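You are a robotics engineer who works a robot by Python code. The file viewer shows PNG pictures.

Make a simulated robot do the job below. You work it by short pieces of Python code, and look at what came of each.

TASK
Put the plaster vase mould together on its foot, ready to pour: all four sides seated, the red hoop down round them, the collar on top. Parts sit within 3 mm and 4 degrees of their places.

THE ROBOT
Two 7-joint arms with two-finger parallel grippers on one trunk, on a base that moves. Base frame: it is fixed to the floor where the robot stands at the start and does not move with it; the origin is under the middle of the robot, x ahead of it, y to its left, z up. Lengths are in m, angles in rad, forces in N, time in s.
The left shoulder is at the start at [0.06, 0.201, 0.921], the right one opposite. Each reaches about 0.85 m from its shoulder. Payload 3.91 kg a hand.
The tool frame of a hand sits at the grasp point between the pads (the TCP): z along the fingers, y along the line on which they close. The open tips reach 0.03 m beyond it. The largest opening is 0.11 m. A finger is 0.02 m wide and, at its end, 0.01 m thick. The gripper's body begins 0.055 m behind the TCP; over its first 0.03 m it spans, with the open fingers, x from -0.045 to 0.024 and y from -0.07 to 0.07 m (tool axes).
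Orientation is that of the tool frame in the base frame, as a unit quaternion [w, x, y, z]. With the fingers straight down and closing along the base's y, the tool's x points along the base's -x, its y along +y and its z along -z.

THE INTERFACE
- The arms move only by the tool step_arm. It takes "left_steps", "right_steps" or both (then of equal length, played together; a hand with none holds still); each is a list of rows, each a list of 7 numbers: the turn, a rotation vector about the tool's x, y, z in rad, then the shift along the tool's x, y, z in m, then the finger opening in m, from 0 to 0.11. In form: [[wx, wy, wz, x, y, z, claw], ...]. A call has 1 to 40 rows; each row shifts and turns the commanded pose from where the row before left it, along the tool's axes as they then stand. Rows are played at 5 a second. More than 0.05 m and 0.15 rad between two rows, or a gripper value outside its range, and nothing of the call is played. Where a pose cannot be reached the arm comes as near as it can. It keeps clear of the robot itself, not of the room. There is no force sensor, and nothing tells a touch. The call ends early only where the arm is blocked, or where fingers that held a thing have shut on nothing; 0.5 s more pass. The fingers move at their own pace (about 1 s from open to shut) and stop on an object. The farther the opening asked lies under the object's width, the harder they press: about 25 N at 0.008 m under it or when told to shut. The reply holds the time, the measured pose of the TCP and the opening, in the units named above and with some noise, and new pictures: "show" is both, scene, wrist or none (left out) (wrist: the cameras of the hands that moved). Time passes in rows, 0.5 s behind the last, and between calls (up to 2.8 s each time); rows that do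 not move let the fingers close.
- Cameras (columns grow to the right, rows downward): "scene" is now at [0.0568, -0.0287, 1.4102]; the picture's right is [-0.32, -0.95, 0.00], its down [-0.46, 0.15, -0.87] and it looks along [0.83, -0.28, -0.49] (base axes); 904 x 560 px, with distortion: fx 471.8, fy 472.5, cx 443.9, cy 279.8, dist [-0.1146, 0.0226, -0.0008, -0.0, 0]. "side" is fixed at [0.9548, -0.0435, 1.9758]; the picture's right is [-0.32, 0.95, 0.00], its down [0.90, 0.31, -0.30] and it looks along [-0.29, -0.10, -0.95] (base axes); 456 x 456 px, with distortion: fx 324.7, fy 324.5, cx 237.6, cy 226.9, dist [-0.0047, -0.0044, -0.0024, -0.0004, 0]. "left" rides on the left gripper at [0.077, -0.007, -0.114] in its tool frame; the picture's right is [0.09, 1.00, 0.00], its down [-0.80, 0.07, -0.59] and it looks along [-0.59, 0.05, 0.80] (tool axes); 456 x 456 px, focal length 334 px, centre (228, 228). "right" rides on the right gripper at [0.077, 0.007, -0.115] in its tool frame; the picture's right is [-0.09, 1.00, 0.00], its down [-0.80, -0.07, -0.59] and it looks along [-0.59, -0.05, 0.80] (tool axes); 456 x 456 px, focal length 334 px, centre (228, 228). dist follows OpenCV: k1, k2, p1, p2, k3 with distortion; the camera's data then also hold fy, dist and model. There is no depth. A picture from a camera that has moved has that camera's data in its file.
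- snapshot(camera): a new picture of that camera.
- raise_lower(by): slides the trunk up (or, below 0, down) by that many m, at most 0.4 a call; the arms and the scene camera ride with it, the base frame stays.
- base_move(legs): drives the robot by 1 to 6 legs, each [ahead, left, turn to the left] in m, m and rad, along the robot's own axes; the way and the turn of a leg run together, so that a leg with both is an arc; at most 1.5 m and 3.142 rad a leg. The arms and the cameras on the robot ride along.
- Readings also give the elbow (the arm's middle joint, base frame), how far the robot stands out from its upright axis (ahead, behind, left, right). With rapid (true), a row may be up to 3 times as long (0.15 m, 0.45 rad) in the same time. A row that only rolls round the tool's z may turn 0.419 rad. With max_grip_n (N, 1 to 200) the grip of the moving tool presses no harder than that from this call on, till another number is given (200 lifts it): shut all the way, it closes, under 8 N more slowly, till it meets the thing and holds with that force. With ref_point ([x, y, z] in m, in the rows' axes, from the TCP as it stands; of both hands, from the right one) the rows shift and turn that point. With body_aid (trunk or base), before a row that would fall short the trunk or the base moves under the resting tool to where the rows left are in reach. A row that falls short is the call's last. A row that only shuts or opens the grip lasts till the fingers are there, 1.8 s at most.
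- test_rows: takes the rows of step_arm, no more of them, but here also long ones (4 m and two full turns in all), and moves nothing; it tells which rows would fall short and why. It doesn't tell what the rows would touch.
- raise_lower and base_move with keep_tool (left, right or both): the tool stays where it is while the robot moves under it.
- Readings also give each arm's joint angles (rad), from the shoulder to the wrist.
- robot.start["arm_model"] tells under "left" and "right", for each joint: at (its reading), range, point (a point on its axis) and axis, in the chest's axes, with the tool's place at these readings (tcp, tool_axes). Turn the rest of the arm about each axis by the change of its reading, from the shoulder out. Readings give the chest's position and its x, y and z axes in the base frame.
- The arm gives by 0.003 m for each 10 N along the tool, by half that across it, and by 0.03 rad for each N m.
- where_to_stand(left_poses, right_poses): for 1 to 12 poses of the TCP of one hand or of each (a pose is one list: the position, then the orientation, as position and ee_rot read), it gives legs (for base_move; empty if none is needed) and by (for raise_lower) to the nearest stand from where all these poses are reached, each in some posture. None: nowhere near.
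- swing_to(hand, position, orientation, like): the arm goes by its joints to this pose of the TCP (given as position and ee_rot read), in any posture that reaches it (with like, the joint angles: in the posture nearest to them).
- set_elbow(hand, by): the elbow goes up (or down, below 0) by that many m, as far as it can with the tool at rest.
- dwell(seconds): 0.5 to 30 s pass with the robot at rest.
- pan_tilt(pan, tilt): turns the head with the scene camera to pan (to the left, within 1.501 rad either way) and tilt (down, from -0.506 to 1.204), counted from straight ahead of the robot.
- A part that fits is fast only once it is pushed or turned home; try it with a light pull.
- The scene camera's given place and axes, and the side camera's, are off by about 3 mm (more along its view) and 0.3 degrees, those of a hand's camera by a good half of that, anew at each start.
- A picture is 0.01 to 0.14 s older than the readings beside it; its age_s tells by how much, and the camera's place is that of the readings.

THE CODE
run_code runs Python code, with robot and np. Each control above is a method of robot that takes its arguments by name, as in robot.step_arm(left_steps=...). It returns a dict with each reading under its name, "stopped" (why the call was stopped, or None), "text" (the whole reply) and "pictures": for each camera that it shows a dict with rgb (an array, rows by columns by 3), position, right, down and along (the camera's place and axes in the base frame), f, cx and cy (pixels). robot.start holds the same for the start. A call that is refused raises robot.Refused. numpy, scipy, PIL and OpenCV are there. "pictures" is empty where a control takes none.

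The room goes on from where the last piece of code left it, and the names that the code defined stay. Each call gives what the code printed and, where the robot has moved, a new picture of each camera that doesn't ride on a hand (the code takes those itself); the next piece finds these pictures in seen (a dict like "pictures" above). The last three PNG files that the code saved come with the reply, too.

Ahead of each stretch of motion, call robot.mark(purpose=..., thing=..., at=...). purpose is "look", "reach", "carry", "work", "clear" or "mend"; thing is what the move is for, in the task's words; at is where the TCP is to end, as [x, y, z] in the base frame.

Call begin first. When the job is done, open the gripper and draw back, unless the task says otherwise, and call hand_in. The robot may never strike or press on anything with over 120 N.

Request:
begin()

```text
The code runs in /workdir/runs/start0.
t: 0.0
left_position: [0.3053, 0.3391, 1.0619]
left_ee_rot: [0.0, 0.0, 1.0, -0.001]
left_opening: 0.1102
left_joint angles: [0.147, -0.187, 0.084, 1.628, -0.335, 1.67, -0.103]
left_elbow: [-0.0043, 0.3068, 1.2351]
right_position: [0.2134, -0.4371, 1.084]
right_ee_rot: [-0.001, 0.0, 1.0, 0.0]
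right_opening: 0.1101
right_joint angles: [0.813, -0.342, 0.15, 1.553, -0.225, 1.702, -0.723]
right_elbow: [-0.0185, -0.2303, 1.2496]
trunk travel left (down, up): [-0.365, 0.225]
robot x, y, heading: [0.0029, -0.0006, -0.004]
stands out: [0.352, 0.287, 0.409, 0.508]
chest position: [0.0001, 0.0001, 0.9209]
chest axes: [[1.0, 0.0, -0.0005], [0.0, 1.0, 0.0], [0.0005, 0.0, 1.0]]
head pan, tilt: [-0.321, 0.51]
at 0 s; pictures: scene, side
```

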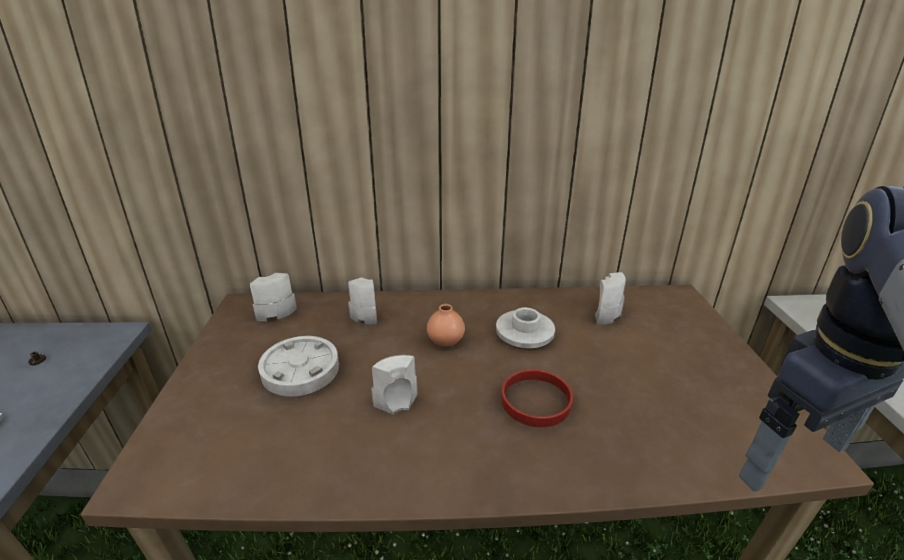

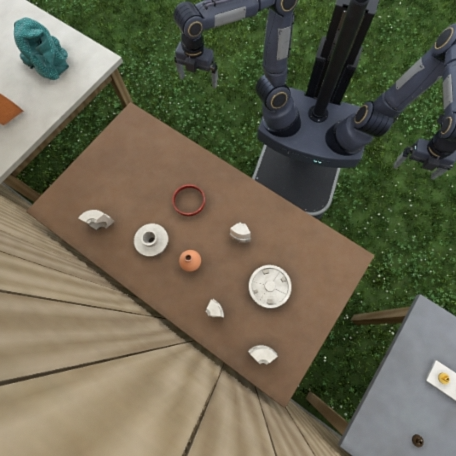

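```python
import numpy as np, cv2
from PIL import Image
print({k:(v if k not in('pictures',) else None) for k,v in robot.start.items()})
for k,p in robot.start['pictures'].items():
    print(k,{a:b for a,b in p.items() if a!='rgb'})
S=robot.start['pictures']
def crop(p,box,s,name):
    im=Image.fromarray(p['rgb'] if isinstance(p,dict) else p).crop(box)
    im=im.resize((int(im.width*s),int(im.height*s)),Image.BICUBIC); im.save(name)
crop(S['scene'],(230,250,450,430),5,'a.png')
crop(S['scene'],(420,250,650,440),5,'b.png')
crop(S['side'],(60,170,320,390),4,'c.png')
```

```text
{'stopped': None, 'text': 't: 0.0\nleft_position: [0.3053, 0.3391, 1.0619]\nleft_ee_rot: [0.0, 0.0, 1.0, -0.001]\nleft_opening: 0.1102\nleft_joint angles: [0.147, -0.187, 0.084, 1.628, -0.335, 1.67, -0.103]\nleft_elbow: [-0.0043, 0.3068, 1.2351]\nright_position: [0.2134, -0.4371, 1.084]\nright_ee_rot: [-0.001, 0.0, 1.0, 0.0]\nright_opening: 0.1101\nright_joint angles: [0.813, -0.342, 0.15, 1.553, -0.225, 1.702, -0.723]\nright_elbow: [-0.0185, -0.2303, 1.2496]\ntrunk travel left (down, up): [-0.365, 0.225]\nrobot x, y, heading: [0.0029, -0.0006, -0.004]\nstands out: [0.352, 0.287, 0.409, 0.508]\nchest position: [0.0001, 0.0001, 0.9209]\nchest axes: [[1.0, 0.0, -0.0005], [0.0, 1.0, 0.0], [0.0005, 0.0, 1.0]]\nhead pan, tilt: [-0.321, 0.51]', 't': 0.0, 'left_position': [0.3053, 0.3391, 1.0619], 'left_ee_rot': [0.0, 0.0, 1.0, -0.001], 'left_opening': 0.1102, 'left_joint angles': [0.147, -0.187, 0.084, 1.628, -0.335, 1.67, -0.103], 'left_elbow': [-0.0043, 0.3068, 1.2351], 'right_position': [0.2134, -0.4371, 1.084], 'right_ee_rot': [-0.001, 0.0, 1.0, 0.0], 'right_opening': 0.1101, 'right_joint angles': [0.813, -0.342, 0.15, 1.553, -0.225, 1.702, -0.723], 'right_elbow': [-0.0185, -0.2303, 1.2496], 'trunk travel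 left (down, up)': [-0.365, 0.225], 'robot x, y, heading': [0.0029, -0.0006, -0.004], 'stands out': [0.352, 0.287, 0.409, 0.508], 'chest position': [0.0001, 0.0001, 0.9209], 'chest axes': [[1.0, 0.0, -0.0005], [0.0, 1.0, 0.0], [0.0005, 0.0, 1.0]], 'head pan, tilt': [-0.321, 0.51], 'pictures': None, 'arm_model': {'left': {'at': [0.14643, -0.18727, 0.08343, 1.62822, -0.33563, 1.6708, -0.10315], 'range': [[-2.25147, 2.25147], [-1.46608, 2.05949], [-2.56563, 2.56563], [0.03491, 2.6529], [-2.86234, 2.86234], [-2.00713, 2.00713], [-3.00197, 3.00197]], 'point': [[0.0596, 0.1462, -0.1509], [0.0596, 0.2014, 0.0002], [0.0409, 0.233, 0.0948], [-0.0028, 0.3067, 0.3153], [0.096, 0.3169, 0.3253], [0.306, 0.3386, 0.3466], [0.306, 0.3386, 0.2766]], 'axis': [[-0.0004, 0.3429, 0.9394], [-0.1458, 0.9293, -0.3393], [0.1846, -0.3114, -0.9322], [-0.0643, 0.9426, -0.3276], [-0.9897, -0.1023, -0.1002], [-0.1028, 0.9947, 0.0], [-0.0004, 0.0, 1.0]], 'slides': [False, False, False, False, False, False, False], 'tcp': [0.3061, 0.3386, 0.1416], 'tool_axes': [[-1.0, 0.0001, -0.0004], [0.0001, 1.0, 0.0001], [0.0004, 0.0, -1.0]]}, 'right': {'at': [0.8142, -0.34174, 0.14992, 1.55317, -0.22462, 1.70257, -0.72204], 'range': [[-2.25147, 2.25147], [-1.46608, 2.05949], [-2.56563, 2.56563], [0.03491, 2.6529], [-2.86234, 2.86234], [-2.00713, 2.00713], [-3.00197, 3.00197]], 'point': [[0.0596, -0.1462, -0.1509], [0.0596, -0.2014, 0.0003], [0.0362, -0.2109, 0.0985], [-0.0183, -0.2332, 0.3276], [0.0559, -0.2986, 0.3408], [0.2138, -0.4376, 0.3687], [0.2138, -0.4376, 0.2987]], 'axis': [[0.0004, 0.3429, -0.9394], [0.727, 0.6449, 0.2357], [-0.2305, -0.0941, 0.9685], [0.6222, 0.751, 0.2211], [0.744, -0.6552, 0.1317], [0.6609, 0.7505, 0.0002], [0.0004, 0.0, -1.0]], 'slides': [False, False, False, False, False, False, False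], 'tcp': [0.2138, -0.4376, 0.1637], 'tool_axes': [[-1.0, 0.0, -0.0004], [0.0, 1.0, -0.0001], [0.0004, 0.0, -1.0]]}}}
scene {'position': array([ 0.0568, -0.0287,  1.4102]), 'right': array([-3.159e-01, -9.488e-01,  1.000e-04]), 'down': array([-0.4633,  0.1541, -0.8727]), 'along': array([ 0.828 , -0.2757, -0.4883]), 'f': 471.8, 'cx': 443.9, 'cy': 279.8, 'fy': 472.5, 'dist': array([-0.1146,  0.0226, -0.0008, -0.    ,  0.    ]), 'model': 'radial', 'age_s': 0.028}
right {'position': array([ 0.1373, -0.43  ,  1.1973]), 'right': array([ 0.0886,  0.996 , -0.0013]), 'down': array([ 0.8008, -0.0705,  0.5947]), 'along': array([ 0.5922, -0.0537, -0.8039]), 'f': 333.7, 'cx': 228.0, 'cy': 228.0, 'age_s': 0.043}
left {'position': array([0.2304, 0.3327, 1.1762]), 'right': array([-8.750e-02,  9.961e-01, -4.000e-04]), 'down': array([0.8021, 0.0706, 0.593 ]), 'along': array([ 0.5907,  0.0515, -0.8052]), 'f': 333.7, 'cx': 228.0, 'cy': 228.0, 'age_s': 0.025}
side {'position': array([ 0.9548, -0.0435,  1.9758]), 'right': array([-0.322 ,  0.9467,  0.    ]), 'down': array([ 0.9026,  0.307 , -0.3019]), 'along': array([-0.2858, -0.0972, -0.9533]), 'f': 324.7, 'cx': 237.6, 'cy': 226.9, 'fy': 324.5, 'dist': array([-0.0047, -0.0044, -0.0024, -0.0004,  0.    ]), 'model': 'radial', 'age_s': 0.051}
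at 0 s; pictures: a.png, b.png, c.png
```

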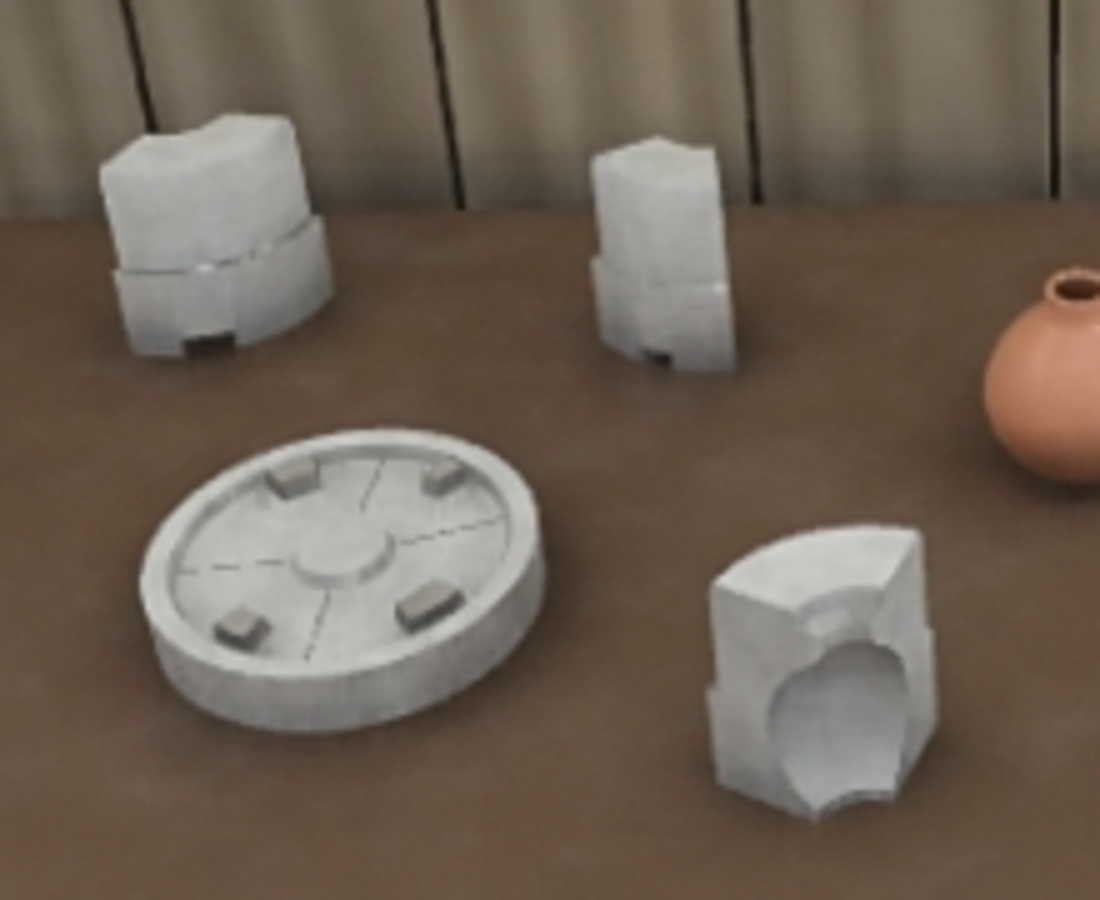

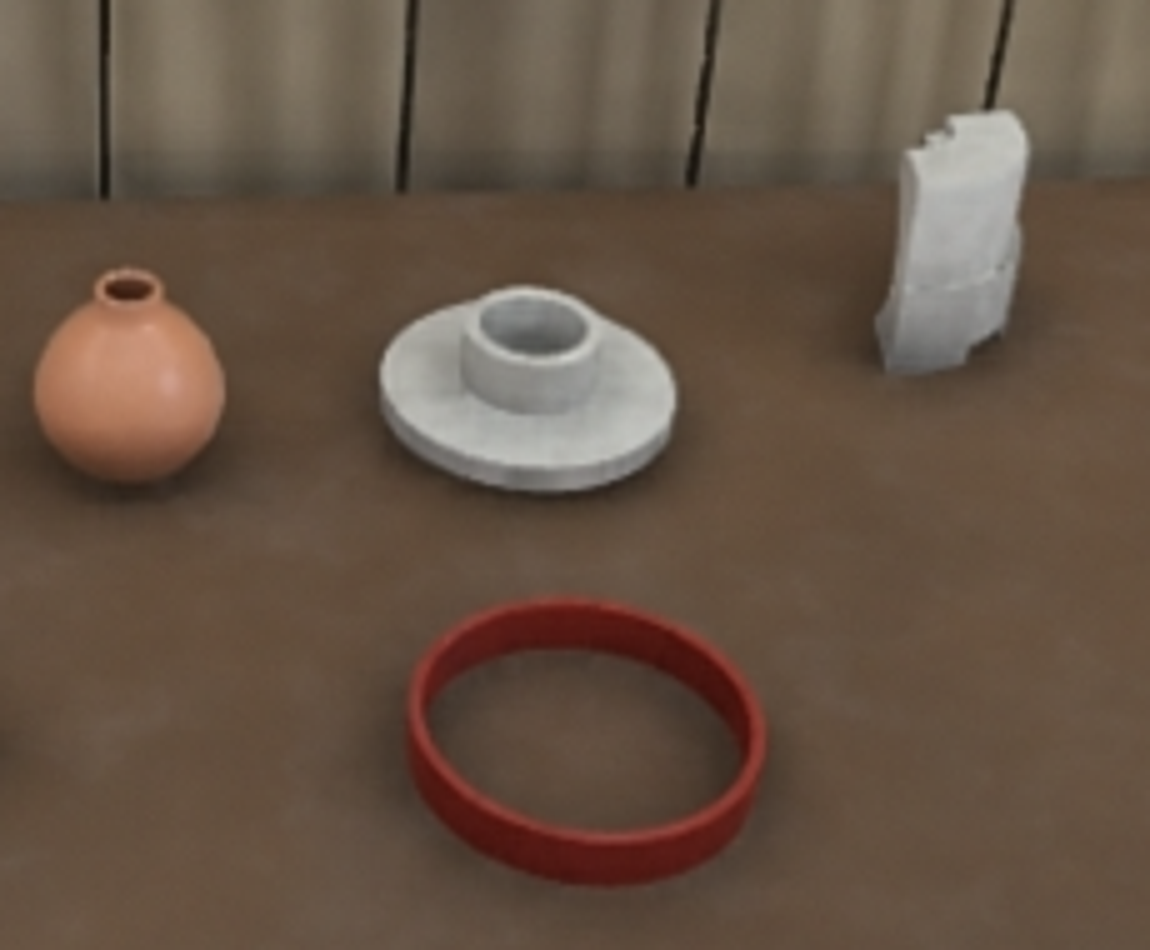

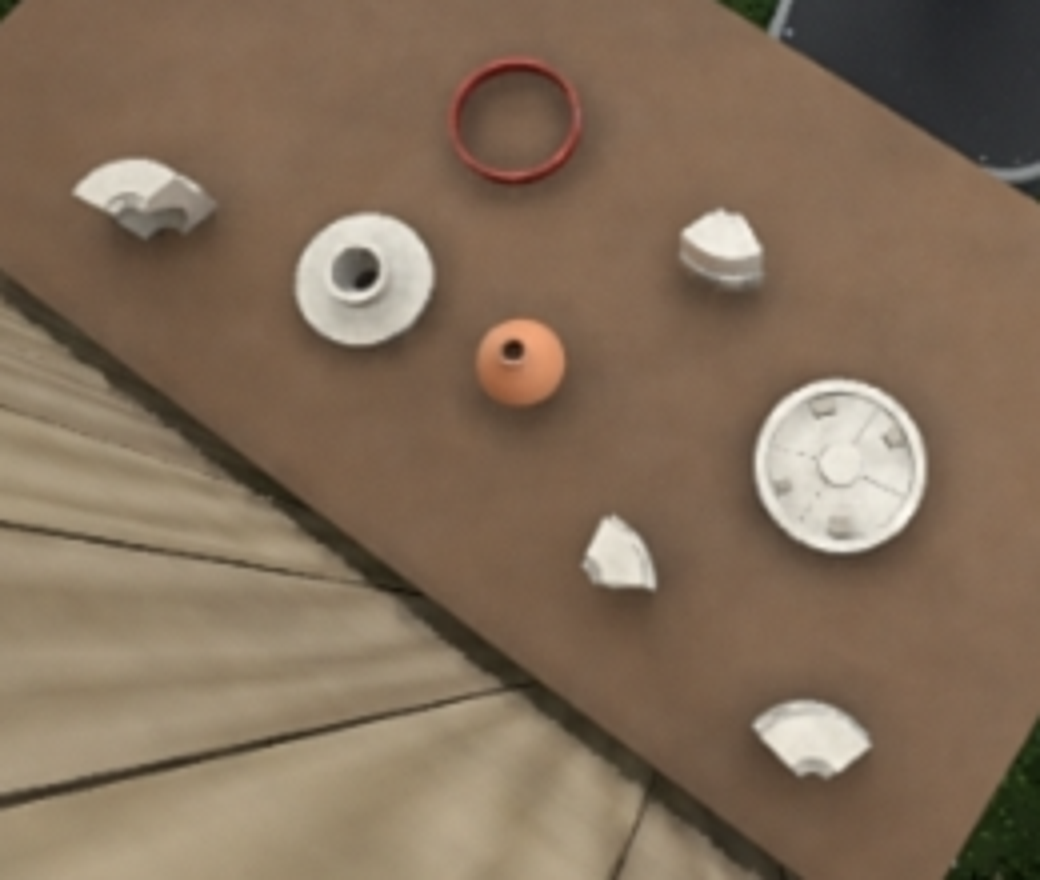

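```python
from scipy.spatial.transform import Rotation as Rot
from scipy.optimize import least_squares
def KD(p):
    K=np.array([[p['f'],0,p['cx']],[0,p.get('fy',p['f']),p['cy']],[0,0,1.]])
    D=np.array(p.get('dist',np.zeros(5)),float)
    return K,D
def Rc(p):
    M=np.array([p['right'],p['down'],p['along']],float)
    u,s,vt=np.linalg.svd(M); return u@vt
def proj(p,X):
    X=np.atleast_2d(np.array(X,float)); K,D=KD(p)
    c=(X-p['position'])@Rc(p).T
    x=c[:,0]/c[:,2]; y=c[:,1]/c[:,2]; r2=x*x+y*y
    k=1+D[0]*r2+D[1]*r2**2+D[4]*r2**3
    xd=x*k+2*D[2]*x*y+D[3]*(r2+2*x*x); yd=y*k+D[2]*(r2+2*y*y)+2*D[3]*x*y
    return np.c_[K[0,0]*xd+K[0,2],K[1,1]*yd+K[1,2]]
def ray(p,uv):
    K,D=KD(p); uv=np.atleast_2d(np.array(uv,float))
    n=cv2.undistortPointsIter(uv.reshape(-1,1,2),K,D,None,None,(cv2.TERM_CRITERIA_COUNT,30,0)).reshape(-1,2)
    d=np.c_[n,np.ones(len(n))]@Rc(p); return d/np.linalg.norm(d,axis=1)[:,None]
def onz(p,uv,z):
    d=ray(p,uv); t=(z-p['position'][2])/d[:,2]; return p['position']+d*t[:,None]
def tri(*obs):
    A=np.zeros((3,3));b=np.zeros(3)
    for p,uv in obs:
        d=ray(p,uv)[0];M=np.eye(3)-np.outer(d,d);A+=M;b+=M@p['position']
    X=np.linalg.solve(A,b)
    return X,[np.round(proj(p,X)[0]-uv,1) for p,uv in obs]
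def snap(cam,n=6):
    ps=[robot.snapshot(camera=cam)['pictures'][cam] for i in range(n)]
    p=dict(ps[-1]); p['img']=np.mean([q['rgb'].astype(float) for q in ps],0); p['rgb']=p['img'].round().astype(np.uint8)
    for k in('position','right','down','along'): p[k]=np.mean([q[k] for q in ps],0)
    return p
np.set_printoptions(precision=4,suppress=True)
r=robot.snapshot(camera='scene'); print(r['text'])
sc0=snap('scene'); sd0=snap('side')
print(robot.snapshot(camera='scene')['text'])
print('corner FL',tri((sc0,(82,515)),(sd0,(374,257))))
print('corner FR',tri((sc0,(872,484)),(sd0,(131,102))))
print('corner BL',tri((sc0,(227,293)),(sd0,(287,404))))
print('corner BR',tri((sc0,(691,285)),(sd0,(28,211))))
print('vase top',tri((sc0,(445.5,307.2)),(sd0,(187.8,256.8))))
print('collar top',tri((sc0,(526,314)),(sd0,(148.5,238))))
print('foot ctr',tri((sc0,(298.5,359)),(sd0,(269.5,286))))
print('hoop top',tri((sc0,(537,393)),(sd0,(188.3,199.7))))
crop(sc0,(240,325,350,405),10,'a.png'); crop(sd0,(240,256,300,316),16,'b.png')
```

```text
taken
taken
corner FL (array([0.5614, 0.3406, 0.8288]), [array([-1.2,  0.1]), array([-0.4,  0. ])])
corner FR (array([ 0.2343, -0.7628,  0.8337]), [array([-1.7,  0.5]), array([-0.3, -0.5])])
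corner BL (array([1.1172, 0.1698, 0.8457]), [array([-2.2,  0.1]), array([-1.6, -0.5])])
corner BR (array([ 0.8058, -0.9278,  0.8362]), [array([-1.7,  0.8]), array([-1. , -0.9])])
vase top (array([ 0.7894, -0.2753,  0.9167]), [array([-0.3,  0.1]), array([-0.2, -0.1])])
collar top (array([ 0.7652, -0.4391,  0.8811]), [array([-0.9,  0.3]), array([-0.5, -0.3])])
foot ctr (array([0.7861, 0.0129, 0.8625]), [array([-0.5,  0.1]), array([-0.3, -0.1])])
hoop top (array([ 0.5762, -0.3675,  0.8531]), [array([-0.8,  0.3]), array([-0.3, -0.2])])
at 0 s; pictures: a.png, b.png
```

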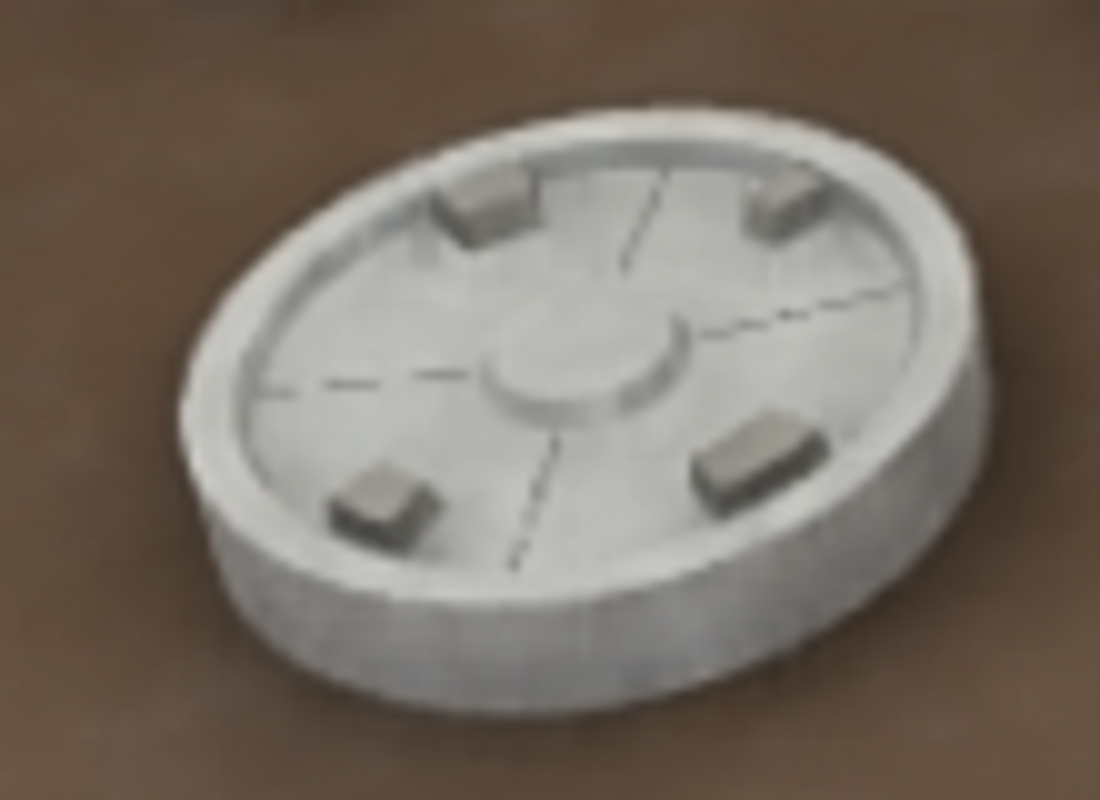

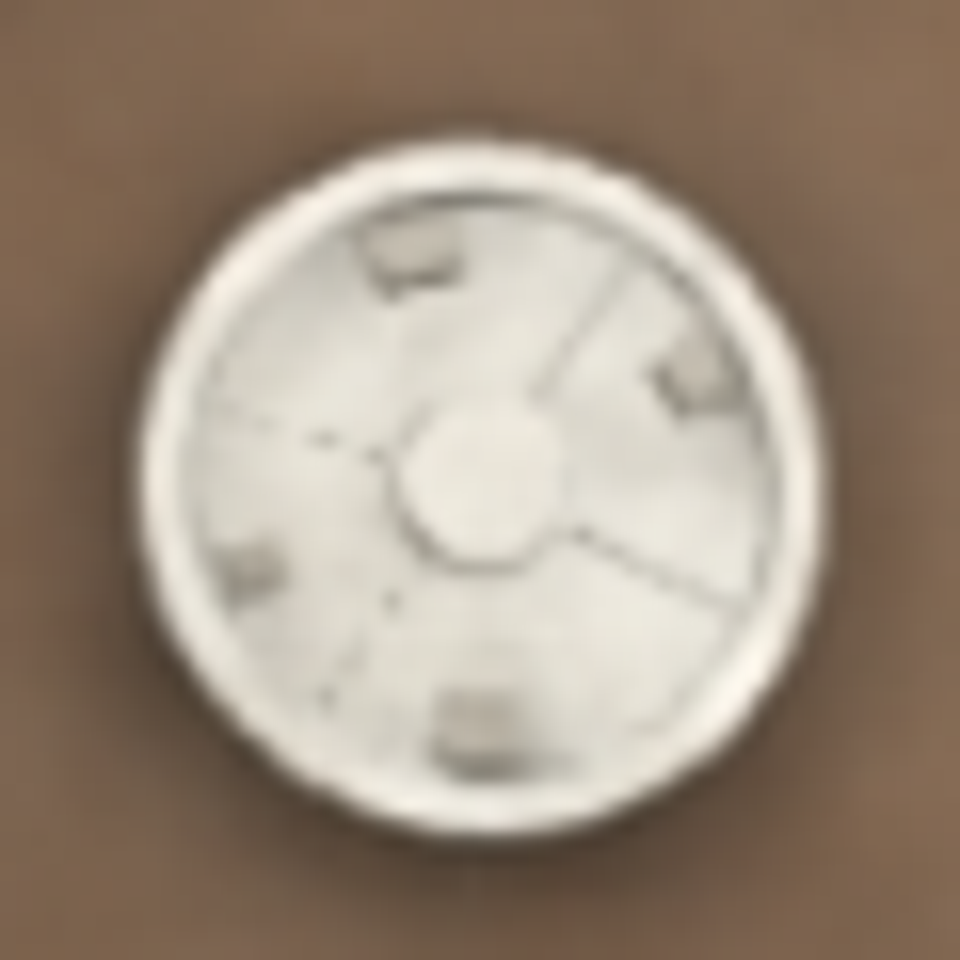

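```python
def tile(items,name,cols=4):
    ims=[]
    for p,c,h,s in items:
        im=Image.fromarray(p['rgb']).crop((c[0]-h,c[1]-h,c[0]+h,c[1]+h)); ims.append(im.resize((s,s),Image.BICUBIC))
    rows=(len(ims)+cols-1)//cols
    W=Image.new('RGB',(cols*s,rows*s))
    for i,im in enumerate(ims): W.paste(im,((i%cols)*s,(i//cols)*s))
    W.save(name)
tile([(sc0,(273,297),32,384),(sc0,(363,301),32,384),(sc0,(395,384),32,384),(sc0,(610,298),32,384),
      (sd0,(263,355),24,384),(sd0,(215,308),24,384),(sd0,(240,232),24,384),(sd0,(96,219),24,384)],'a.png')
l0=snap('left',2); r0=snap('right',2)
Image.fromarray(np.hstack([l0['rgb'],r0['rgb']])).resize((1824,912),Image.BICUBIC).save('b.png')
```

```text
at 0 s; pictures: a.png, b.png
```

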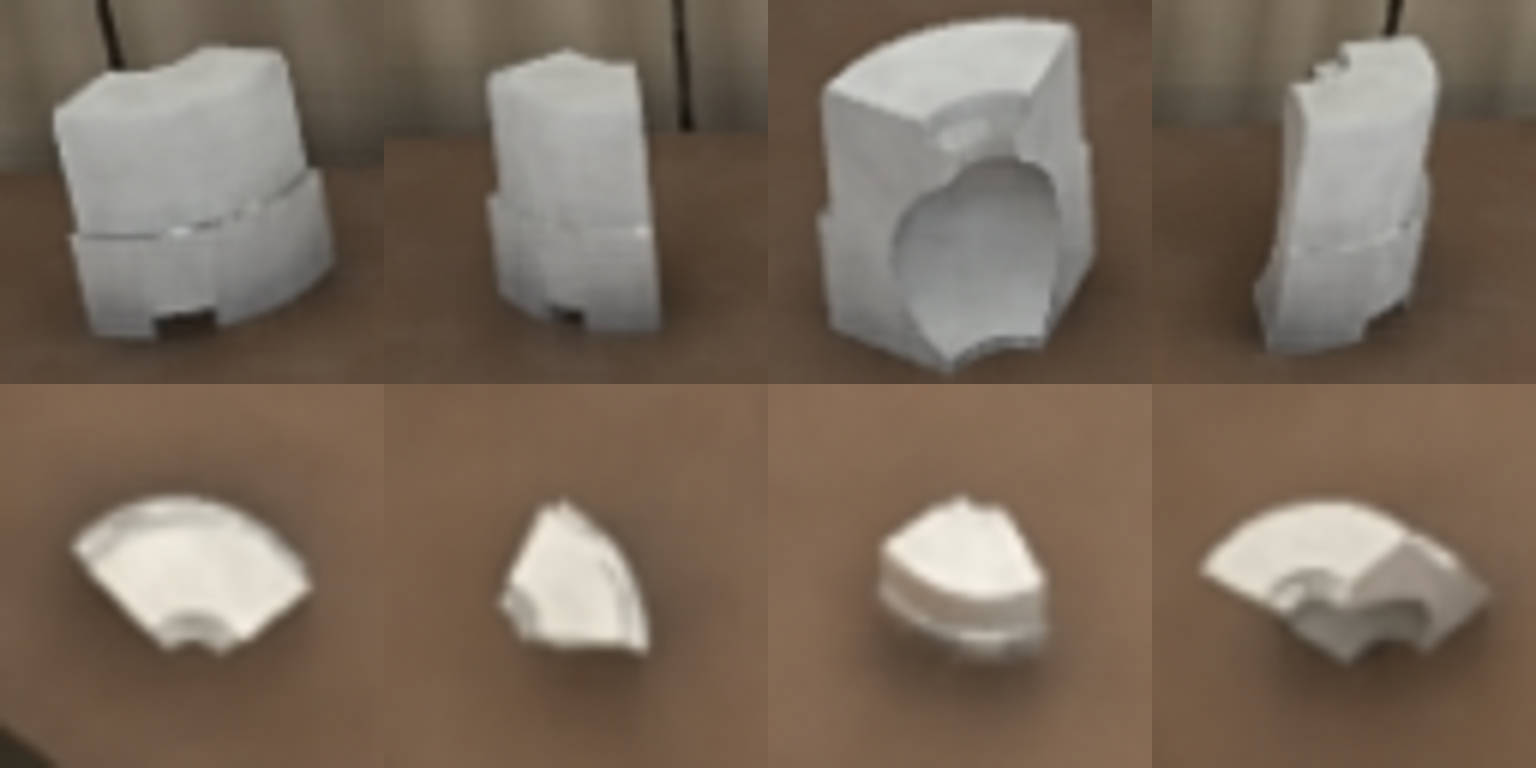

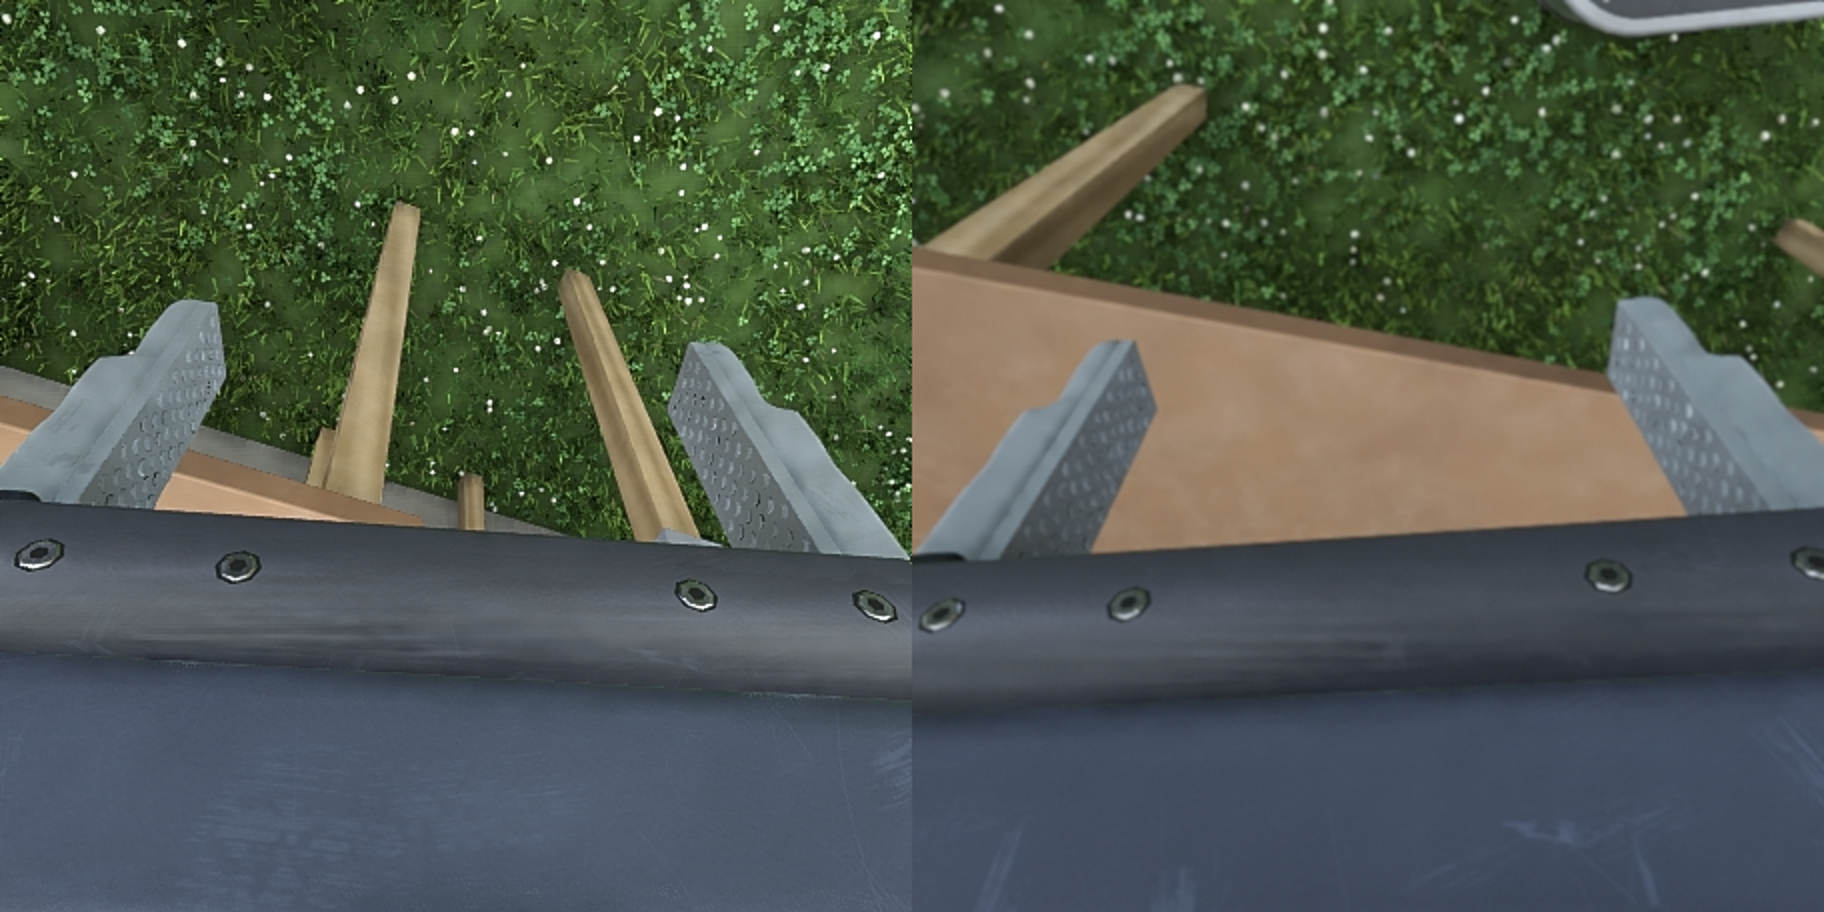

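```python
def sc(i,X,Y):
    c=[(273,297),(363,301),(395,384),(610,298)][i]; return (c[0]-32+(X-384*i)/6,c[1]-32+Y/6)
def sd(i,X,Y):
    c=[(263,355),(215,308),(240,232),(96,219)][i]; return (c[0]-24+(X-384*i)/8,c[1]-24+(Y-384)/8)
print('C',tri((sc0,sc(2,826,90)),(sd0,sd(2,1045,582))),tri((sc0,sc(2,1075,25)),(sd0,sd(2,883,547))))
print('D',tri((sc0,sc(3,1418,38)),(sd0,sd(3,1200,572))),tri((sc0,sc(3,1305,110)),(sd0,sd(3,1410,538))))
print('A',tri((sc0,sc(0,54,112)),(sd0,sd(0,310,587))),tri((sc0,sc(0,281,52)),(sd0,sd(0,80,558))))
zt=0.925
pts={'A':[(0,80,558),(0,160,645),(0,238,643),(0,308,590)],
 'B':[(1,545,512),(1,508,583),(1,540,643),(1,632,648)],
 'C':[(2,1045,582),(2,1002,508),(2,945,502),(2,883,547)],
 'D':[(3,1200,572),(3,1272,605),(3,1350,585),(3,1410,538)]}
for k,v in pts.items():
    P=onz(sd0,[sd(*q) for q in v],zt)[:,:2]
    d1=P[0]-P[1];d2=P[3]-P[2]
    t=np.linalg.solve(np.c_[d1,-d2],P[2]-P[1]);c=P[1]+t[0]*d1
    print(k,'axis',c,'angles',np.degrees(np.arctan2(*d1[::-1])),np.degrees(np.arctan2(*d2[::-1])),'r',np.linalg.norm(P-c,axis=1),'chord',np.linalg.norm(P[0]-P[3]))
f=lambda X,Y:(240+X/10,325+Y/10)
zf=0.857
L=[[(475,373),(260,392)],[(557,435),(515,570)],[(700,337),(905,290)],[(625,270),(667,172)]]
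for l in L:
    P=onz(sc0,[f(*q) for q in l],zf);d=P[1]-P[0];print(P[:,:2],np.degrees(np.arctan2(d[1],d[0])))
g=lambda X,Y:(240+X/16,256+Y/16)
P=onz(sd0,[g(135,485),g(830,490),g(480,135),g(485,838)],0.866);print(P,P.mean(0),np.linalg.norm(P-P.mean(0),axis=1))
```

```text
C (array([ 0.6453, -0.1038,  0.9256]), [array([-0.9,  0.2]), array([-0.4, -0.2])]) (array([ 0.6523, -0.1739,  0.9248]), [array([-1. ,  0.3]), array([-0.5, -0.2])])
D (array([ 0.7862, -0.6817,  0.9246]), [array([-1.5,  0.7]), array([-0.8, -0.8])]) (array([ 0.7441, -0.6002,  0.9316]), [array([-2. ,  0.8]), array([-1. , -0.9])])
A (array([0.9899, 0.094 , 0.9268]), [array([-1.2,  0.1]), array([-0.8, -0.2])]) (array([1.0078, 0.0114, 0.9276]), [array([ 0.2, -0. ]), array([0.1, 0. ])])
A axis [1.0349 0.0637] angles -117.15195197868013 143.4026100339722 r [0.0591 0.0163 0.0218 0.0546] chord 0.08673927994743019
B axis [ 0.9518 -0.1594] angles 171.93985358881005 105.79142028450201 r [0.055  0.0242 0.0241 0.0601] chord 0.06296939397391602
C axis [ 0.6083 -0.1425] angles 47.36576532842821 -33.813252827490494 r [0.0545 0.0171 0.0203 0.0533] chord 0.07018978690243127
D axis [ 0.7928 -0.6252] angles -95.43039716440832 151.6218919325993 r [0.0526 0.0165 0.0233 0.0548] chord 0.08952816258914655
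[[0.7896 0.0327]
 [0.7958 0.0718]] 80.95782145668339
[[0.7667 0.019 ]
 [0.7313 0.0284]] 165.1703882185344
[[ 0.7878 -0.0086]
 [ 0.7904 -0.0472]] -86.10898099919667
[[ 0.8128  0.0036]
 [ 0.8422 -0.0066]] -19.087149325533268
[[ 0.8106 -0.0537  0.866 ]
 [ 0.7643  0.0862  0.866 ]
 [ 0.7151 -0.0066  0.866 ]
 [ 0.8565  0.038   0.866 ]] [0.7866 0.016  0.866 ] [0.0737 0.0737 0.075  0.0733]
at 0 s; pictures: none, as the robot has not moved
```

```python
crop(sd0,(160,0,456,230),4,'a.png')
crop(sc0,(700,170,904,520),3,'b.png')
th=np.arctan2(-0.284,0.959)
zT=0.835
E=onz(sc0,[(82,515),(872,484),(227,293),(691,285)],zT);print(E)
d=E[0]-E[1]; th=np.arctan2(d[1],d[0])-np.pi/2; print(th)
nu=np.array([np.cos(th),np.sin(th),0]); nv=np.array([-np.sin(th),np.cos(th),0])
print(E@nu,E@nv)
W=onz(sc0,[(60,497),(880,466),(30,497)],0);print('wall foot',W@nu)
W=onz(sd0,[(262,401),(150,312)],0.835);print(W@nu)
for z in (0.72,0.77): print(onz(sd0,[(258,128),(275,145),(315,157),(360,160)],z))
print(onz(sd0,[(253,178),(325,210),(335,190),(310,213)],0.2))
```

```text
[[ 0.5558  0.3351  0.835 ]
 [ 0.2334 -0.7647  0.835 ]
 [ 1.1361  0.1683  0.835 ]
 [ 0.8091 -0.9372  0.835 ]]
-0.2851962558715795
[0.4391 0.4391 1.0429 1.0401] [ 0.4779 -0.6682  0.4811 -0.6717]
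wall foot [1.0526 1.0577 1.0474]
[1.0617 1.054 ]
[[ 0.1084 -0.2347  0.72  ]
 [ 0.167  -0.1374  0.72  ]
 [ 0.1679  0.0447  0.72  ]
 [ 0.1192  0.2337  0.72  ]]
[[ 0.1421 -0.2271  0.77  ]
 [ 0.1983 -0.1336  0.77  ]
 [ 0.1992  0.0412  0.77  ]
 [ 0.1525  0.2226  0.77  ]]
[[ 0.1001 -0.2362  0.2   ]
 [ 0.1605  0.2251  0.2   ]
 [ 0.018   0.2503  0.2   ]
 [ 0.2067  0.1469  0.2   ]]
at 0 s; pictures: a.png, b.png
```

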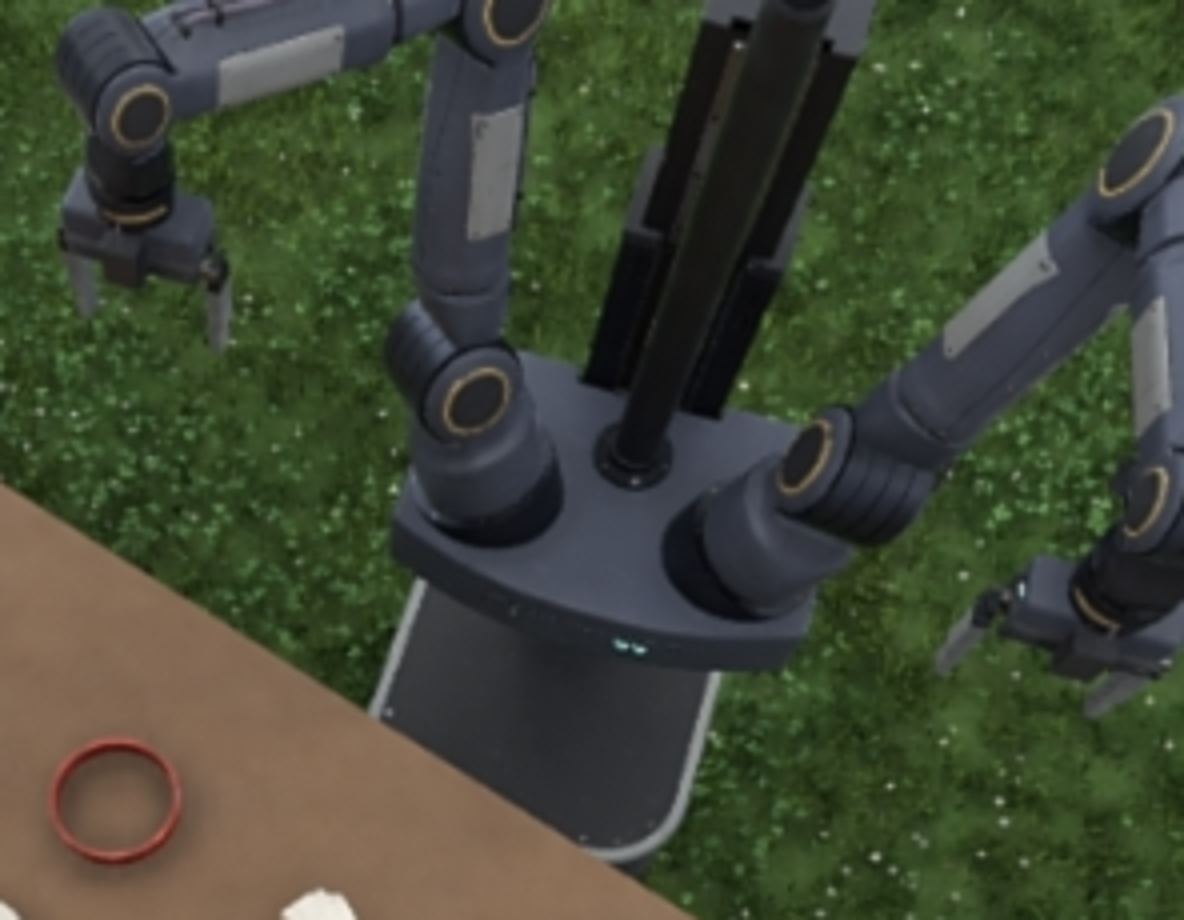

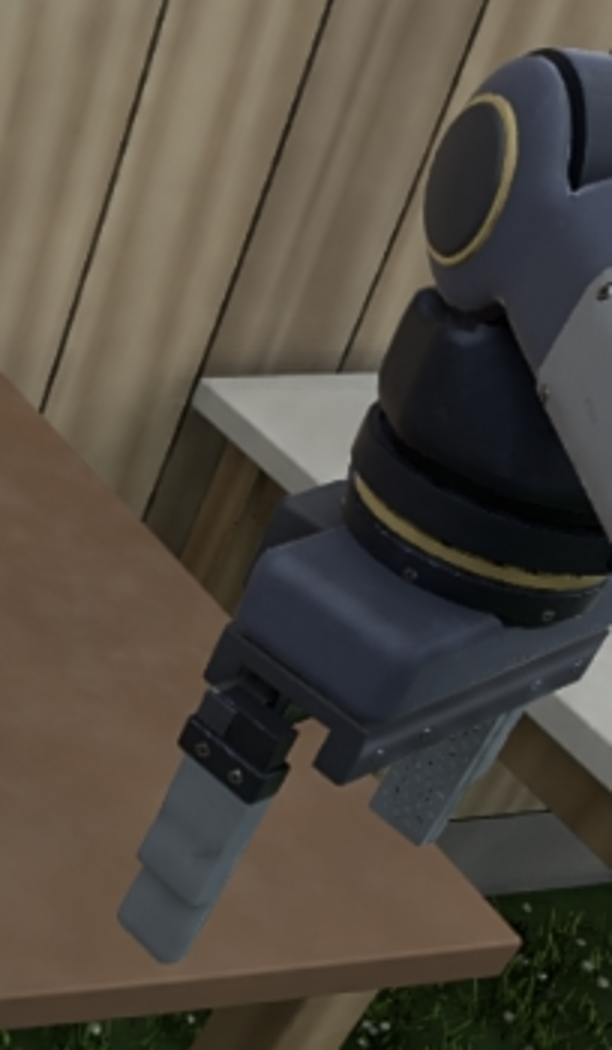

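```python
def q2R(q): return Rot.from_quat([q[1],q[2],q[3],q[0]]).as_matrix()
def R2q(R): x=Rot.from_matrix(R).as_quat(); return [float(x[3]),float(x[0]),float(x[1]),float(x[2])]
def Rdown(phi_deg):
    a=np.radians(phi_deg); x=np.array([np.cos(a),np.sin(a),0]); z=np.array([0,0,-1.]); return np.c_[x,np.cross(z,x),z]
st=robot.start
Rl=q2R(st['left_ee_rot']); pl=np.array(st['left_position'])
o=Rl.T@(l0['position']-pl)
print(o)
for uv in [(217,303),(180,301),(160,320),(133,355),(100,360),(60,405),(0,470),(75,503),(695,343),(720,343),(745,370),(770,407),(798,412),(850,485),(905,555),(820,550)]:
    d=Rl.T@ray(l0,np.array(uv)/2)[0]; t=(0.01-o[0])/d[0]; print(uv,o+t*d)
AM=st['arm_model']
def fk(h,q):
    m=AM[h]; R=np.eye(3); t=np.zeros(3); pts=[]
    for i in range(7):
        p=np.array(m['point'][i]); a=np.array(m['axis'][i]); a/=np.linalg.norm(a)
        pts.append(R@p+t)
        Ri=Rot.from_rotvec(a*(q[i]-m['at'][i])).as_matrix()
        t=R@(p-Ri@p)+t; R=R@Ri
    return R@np.array(m['tcp'])+t, R@np.array(m['tool_axes']).T, np.array(pts)
def e2(a): a=np.radians(a); return np.array([np.cos(a),np.sin(a),0])
F=np.array([0.7866,0.015,0])
def pose(c,mid,z,phi,r=0.035): return list(np.array([c[0],c[1],z])+r*e2(mid))+R2q(Rdown(phi))
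Lp=[pose((0.608,-0.1425),7,0.935,97),pose(F,123,0.96,213),pose((0.952,-0.159),139,0.935,49),pose((0.952,-0.159),139,1.08,49),pose(F,307,0.96,217),pose((1.035,0.064),193,0.935,283),pose((1.035,0.064),193,1.08,283),pose(F,31,0.96,121)]
Rp=[pose((0.793,-0.625),208,0.935,118),pose(F,219,1.08,129),pose(F,219,0.96,129),pose((0.576,-0.3675),250,0.875,160,0.058),pose((0.765,-0.439),0,0.89,170,0),pose(F,0,1.0,170,0)]
print(robot.where_to_stand(left_poses=Lp,right_poses=Rp)['text'])
```

```text
[ 0.0749 -0.0066 -0.1143]
(217, 303) [ 0.01   -0.054   0.0252]
(180, 301) [ 0.01   -0.0619  0.0247]
(160, 320) [ 0.01   -0.0627  0.0148]
(133, 355) [ 0.01   -0.0624 -0.0007]
(100, 360) [ 0.01   -0.0673 -0.0035]
(60, 405) [ 0.01   -0.0673 -0.0192]
(0, 470) [ 0.01   -0.0675 -0.0371]
(75, 503) [ 0.01   -0.0542 -0.0431]
(695, 343) [0.01   0.0544 0.0244]
(720, 343) [0.01   0.0606 0.0254]
(745, 370) [0.01   0.062  0.0129]
(770, 407) [ 0.01    0.0617 -0.0021]
(798, 412) [ 0.01    0.067  -0.0033]
(850, 485) [ 0.01    0.0662 -0.0263]
(905, 555) [ 0.01    0.0665 -0.0429]
(820, 550) [ 0.01    0.0533 -0.043 ]
legs: [[0.375, -0.075, 0.0], [0.0, 0.0, -0.262]]
by: 0.2
at 0 s; pictures: scene, side
```

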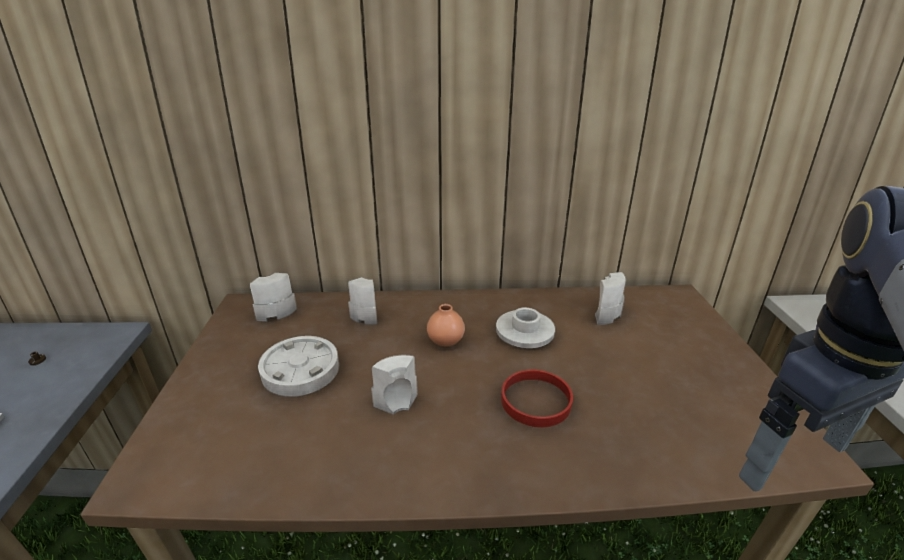

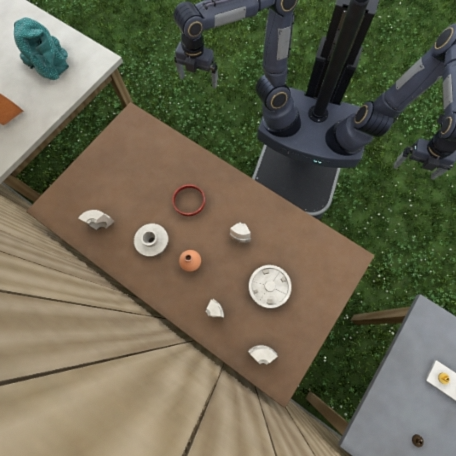

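```python
ps=[robot.snapshot(camera='left')['pictures']['left'] for i in range(6)]
print(np.array([p['position'] for p in ps]), np.array([p['along'] for p in ps]))
tq=-0.28
V=np.array([[np.sin(tq)/tq,-(1-np.cos(tq))/tq],[(1-np.cos(tq))/tq,np.sin(tq)/tq]])
al=np.linalg.solve(V,[0.362,-0.072]); print(al)
robot.mark(purpose='reach',thing='mould sides on the table',at=[0.75,0.17,1.26])
r=robot.raise_lower(by=0.205); print(r['stopped'])
r=robot.base_move(legs=[[float(al[0]),float(al[1]),tq]]); print(r['stopped'])
r=robot.pan_tilt(pan=0.0,tilt=1.05); print(r['text']); last=r
```

```text
[[0.2304 0.3327 1.1762]
 [0.2304 0.3327 1.1762]
 [0.2304 0.3327 1.1762]
 [0.2304 0.3327 1.1762]
 [0.2304 0.3327 1.1762]
 [0.2304 0.3327 1.1762]] [[ 0.5907  0.0515 -0.8052]
 [ 0.5907  0.0515 -0.8052]
 [ 0.5907  0.0515 -0.8052]
 [ 0.5907  0.0515 -0.8052]
 [ 0.5907  0.0515 -0.8052]
 [ 0.5907  0.0515 -0.8052]]
[ 0.3697 -0.0208]
None
None
t: 7.2
left_position: [0.7498, 0.1689, 1.2666]
left_ee_rot: [0.0, 0.14, 0.99, 0.0]
left_opening: 0.1102
left_joint angles: [0.152, -0.187, 0.087, 1.63, -0.335, 1.669, -0.105]
left_elbow: [0.4461, 0.2218, 1.4408]
right_position: [0.4466, -0.5518, 1.2879]
right_ee_rot: [-0.001, 0.139, 0.99, 0.001]
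right_opening: 0.1101
right_joint angles: [0.81, -0.342, 0.147, 1.555, -0.227, 1.702, -0.721]
right_elbow: [0.2765, -0.2911, 1.453]
trunk travel left (down, up): [-0.57, 0.02]
robot x, y, heading: [0.364, -0.073, -0.273]
stands out: [0.352, 0.287, 0.409, 0.508]
chest position: [0.3614, -0.0718, 1.1256]
chest axes: [[0.9611, -0.2764, -0.0005], [0.2764, 0.9611, 0.0], [0.0004, -0.0001, 1.0]]
head pan, tilt: [0.002, 1.051]
at 7 s; pictures: scene, side
```

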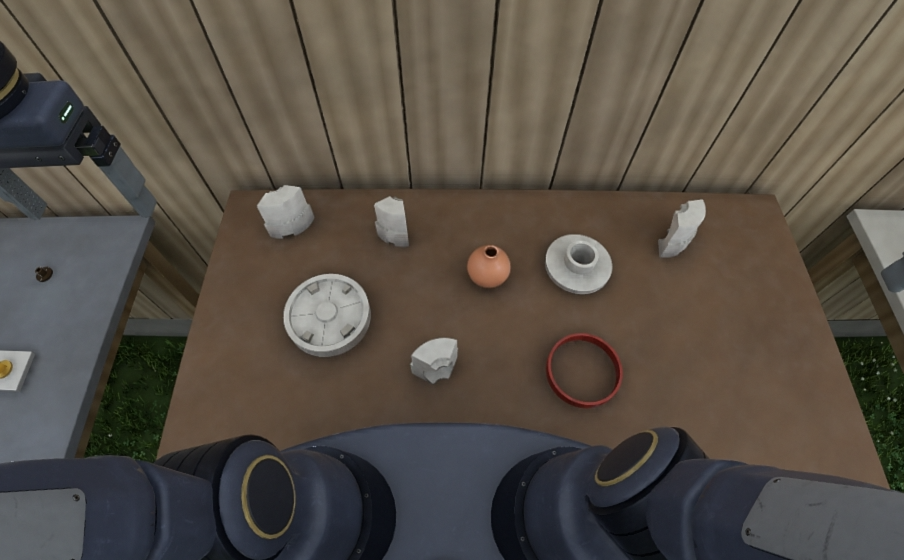

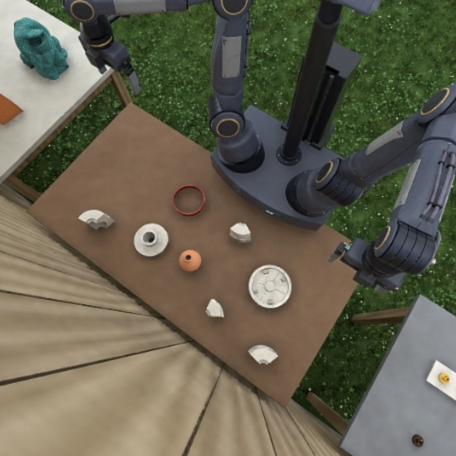

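```python
sc1=snap('scene'); sd1=snap('side'); l1=snap('left'); r1=snap('right',2)
print({a:b for a,b in sc1.items() if a not in('rgb','img')})
print({a:b for a,b in l1.items() if a not in('rgb','img')})
crop(sc1,(250,175,480,395),5,'a.png'); crop(sc1,(520,185,730,415),5,'b.png')
Image.fromarray(np.hstack([l1['rgb'],r1['rgb']])).resize((1824,912),Image.BICUBIC).save('c.png')
```

```text
{'position': array([ 0.3973, -0.0822,  1.572 ]), 'right': array([-0.2752, -0.9614,  0.    ]), 'down': array([-0.8345,  0.2389, -0.4966]), 'along': array([ 0.4774, -0.1367, -0.868 ]), 'f': 471.8, 'cx': 443.9, 'cy': 279.8, 'fy': 472.5, 'dist': array([-0.1146,  0.0226, -0.0008, -0.    ,  0.    ]), 'model': 'radial', 'age_s': 0.024}
{'position': array([0.674 , 0.1841, 1.3814]), 'right': array([0.1899, 0.9818, 0.0009]), 'down': array([ 0.7892, -0.1533,  0.5948]), 'along': array([ 0.5841, -0.1123, -0.8039]), 'f': 333.7, 'cx': 228.0, 'cy': 228.0, 'age_s': 0.055}
at 7 s; pictures: a.png, b.png, c.png
```

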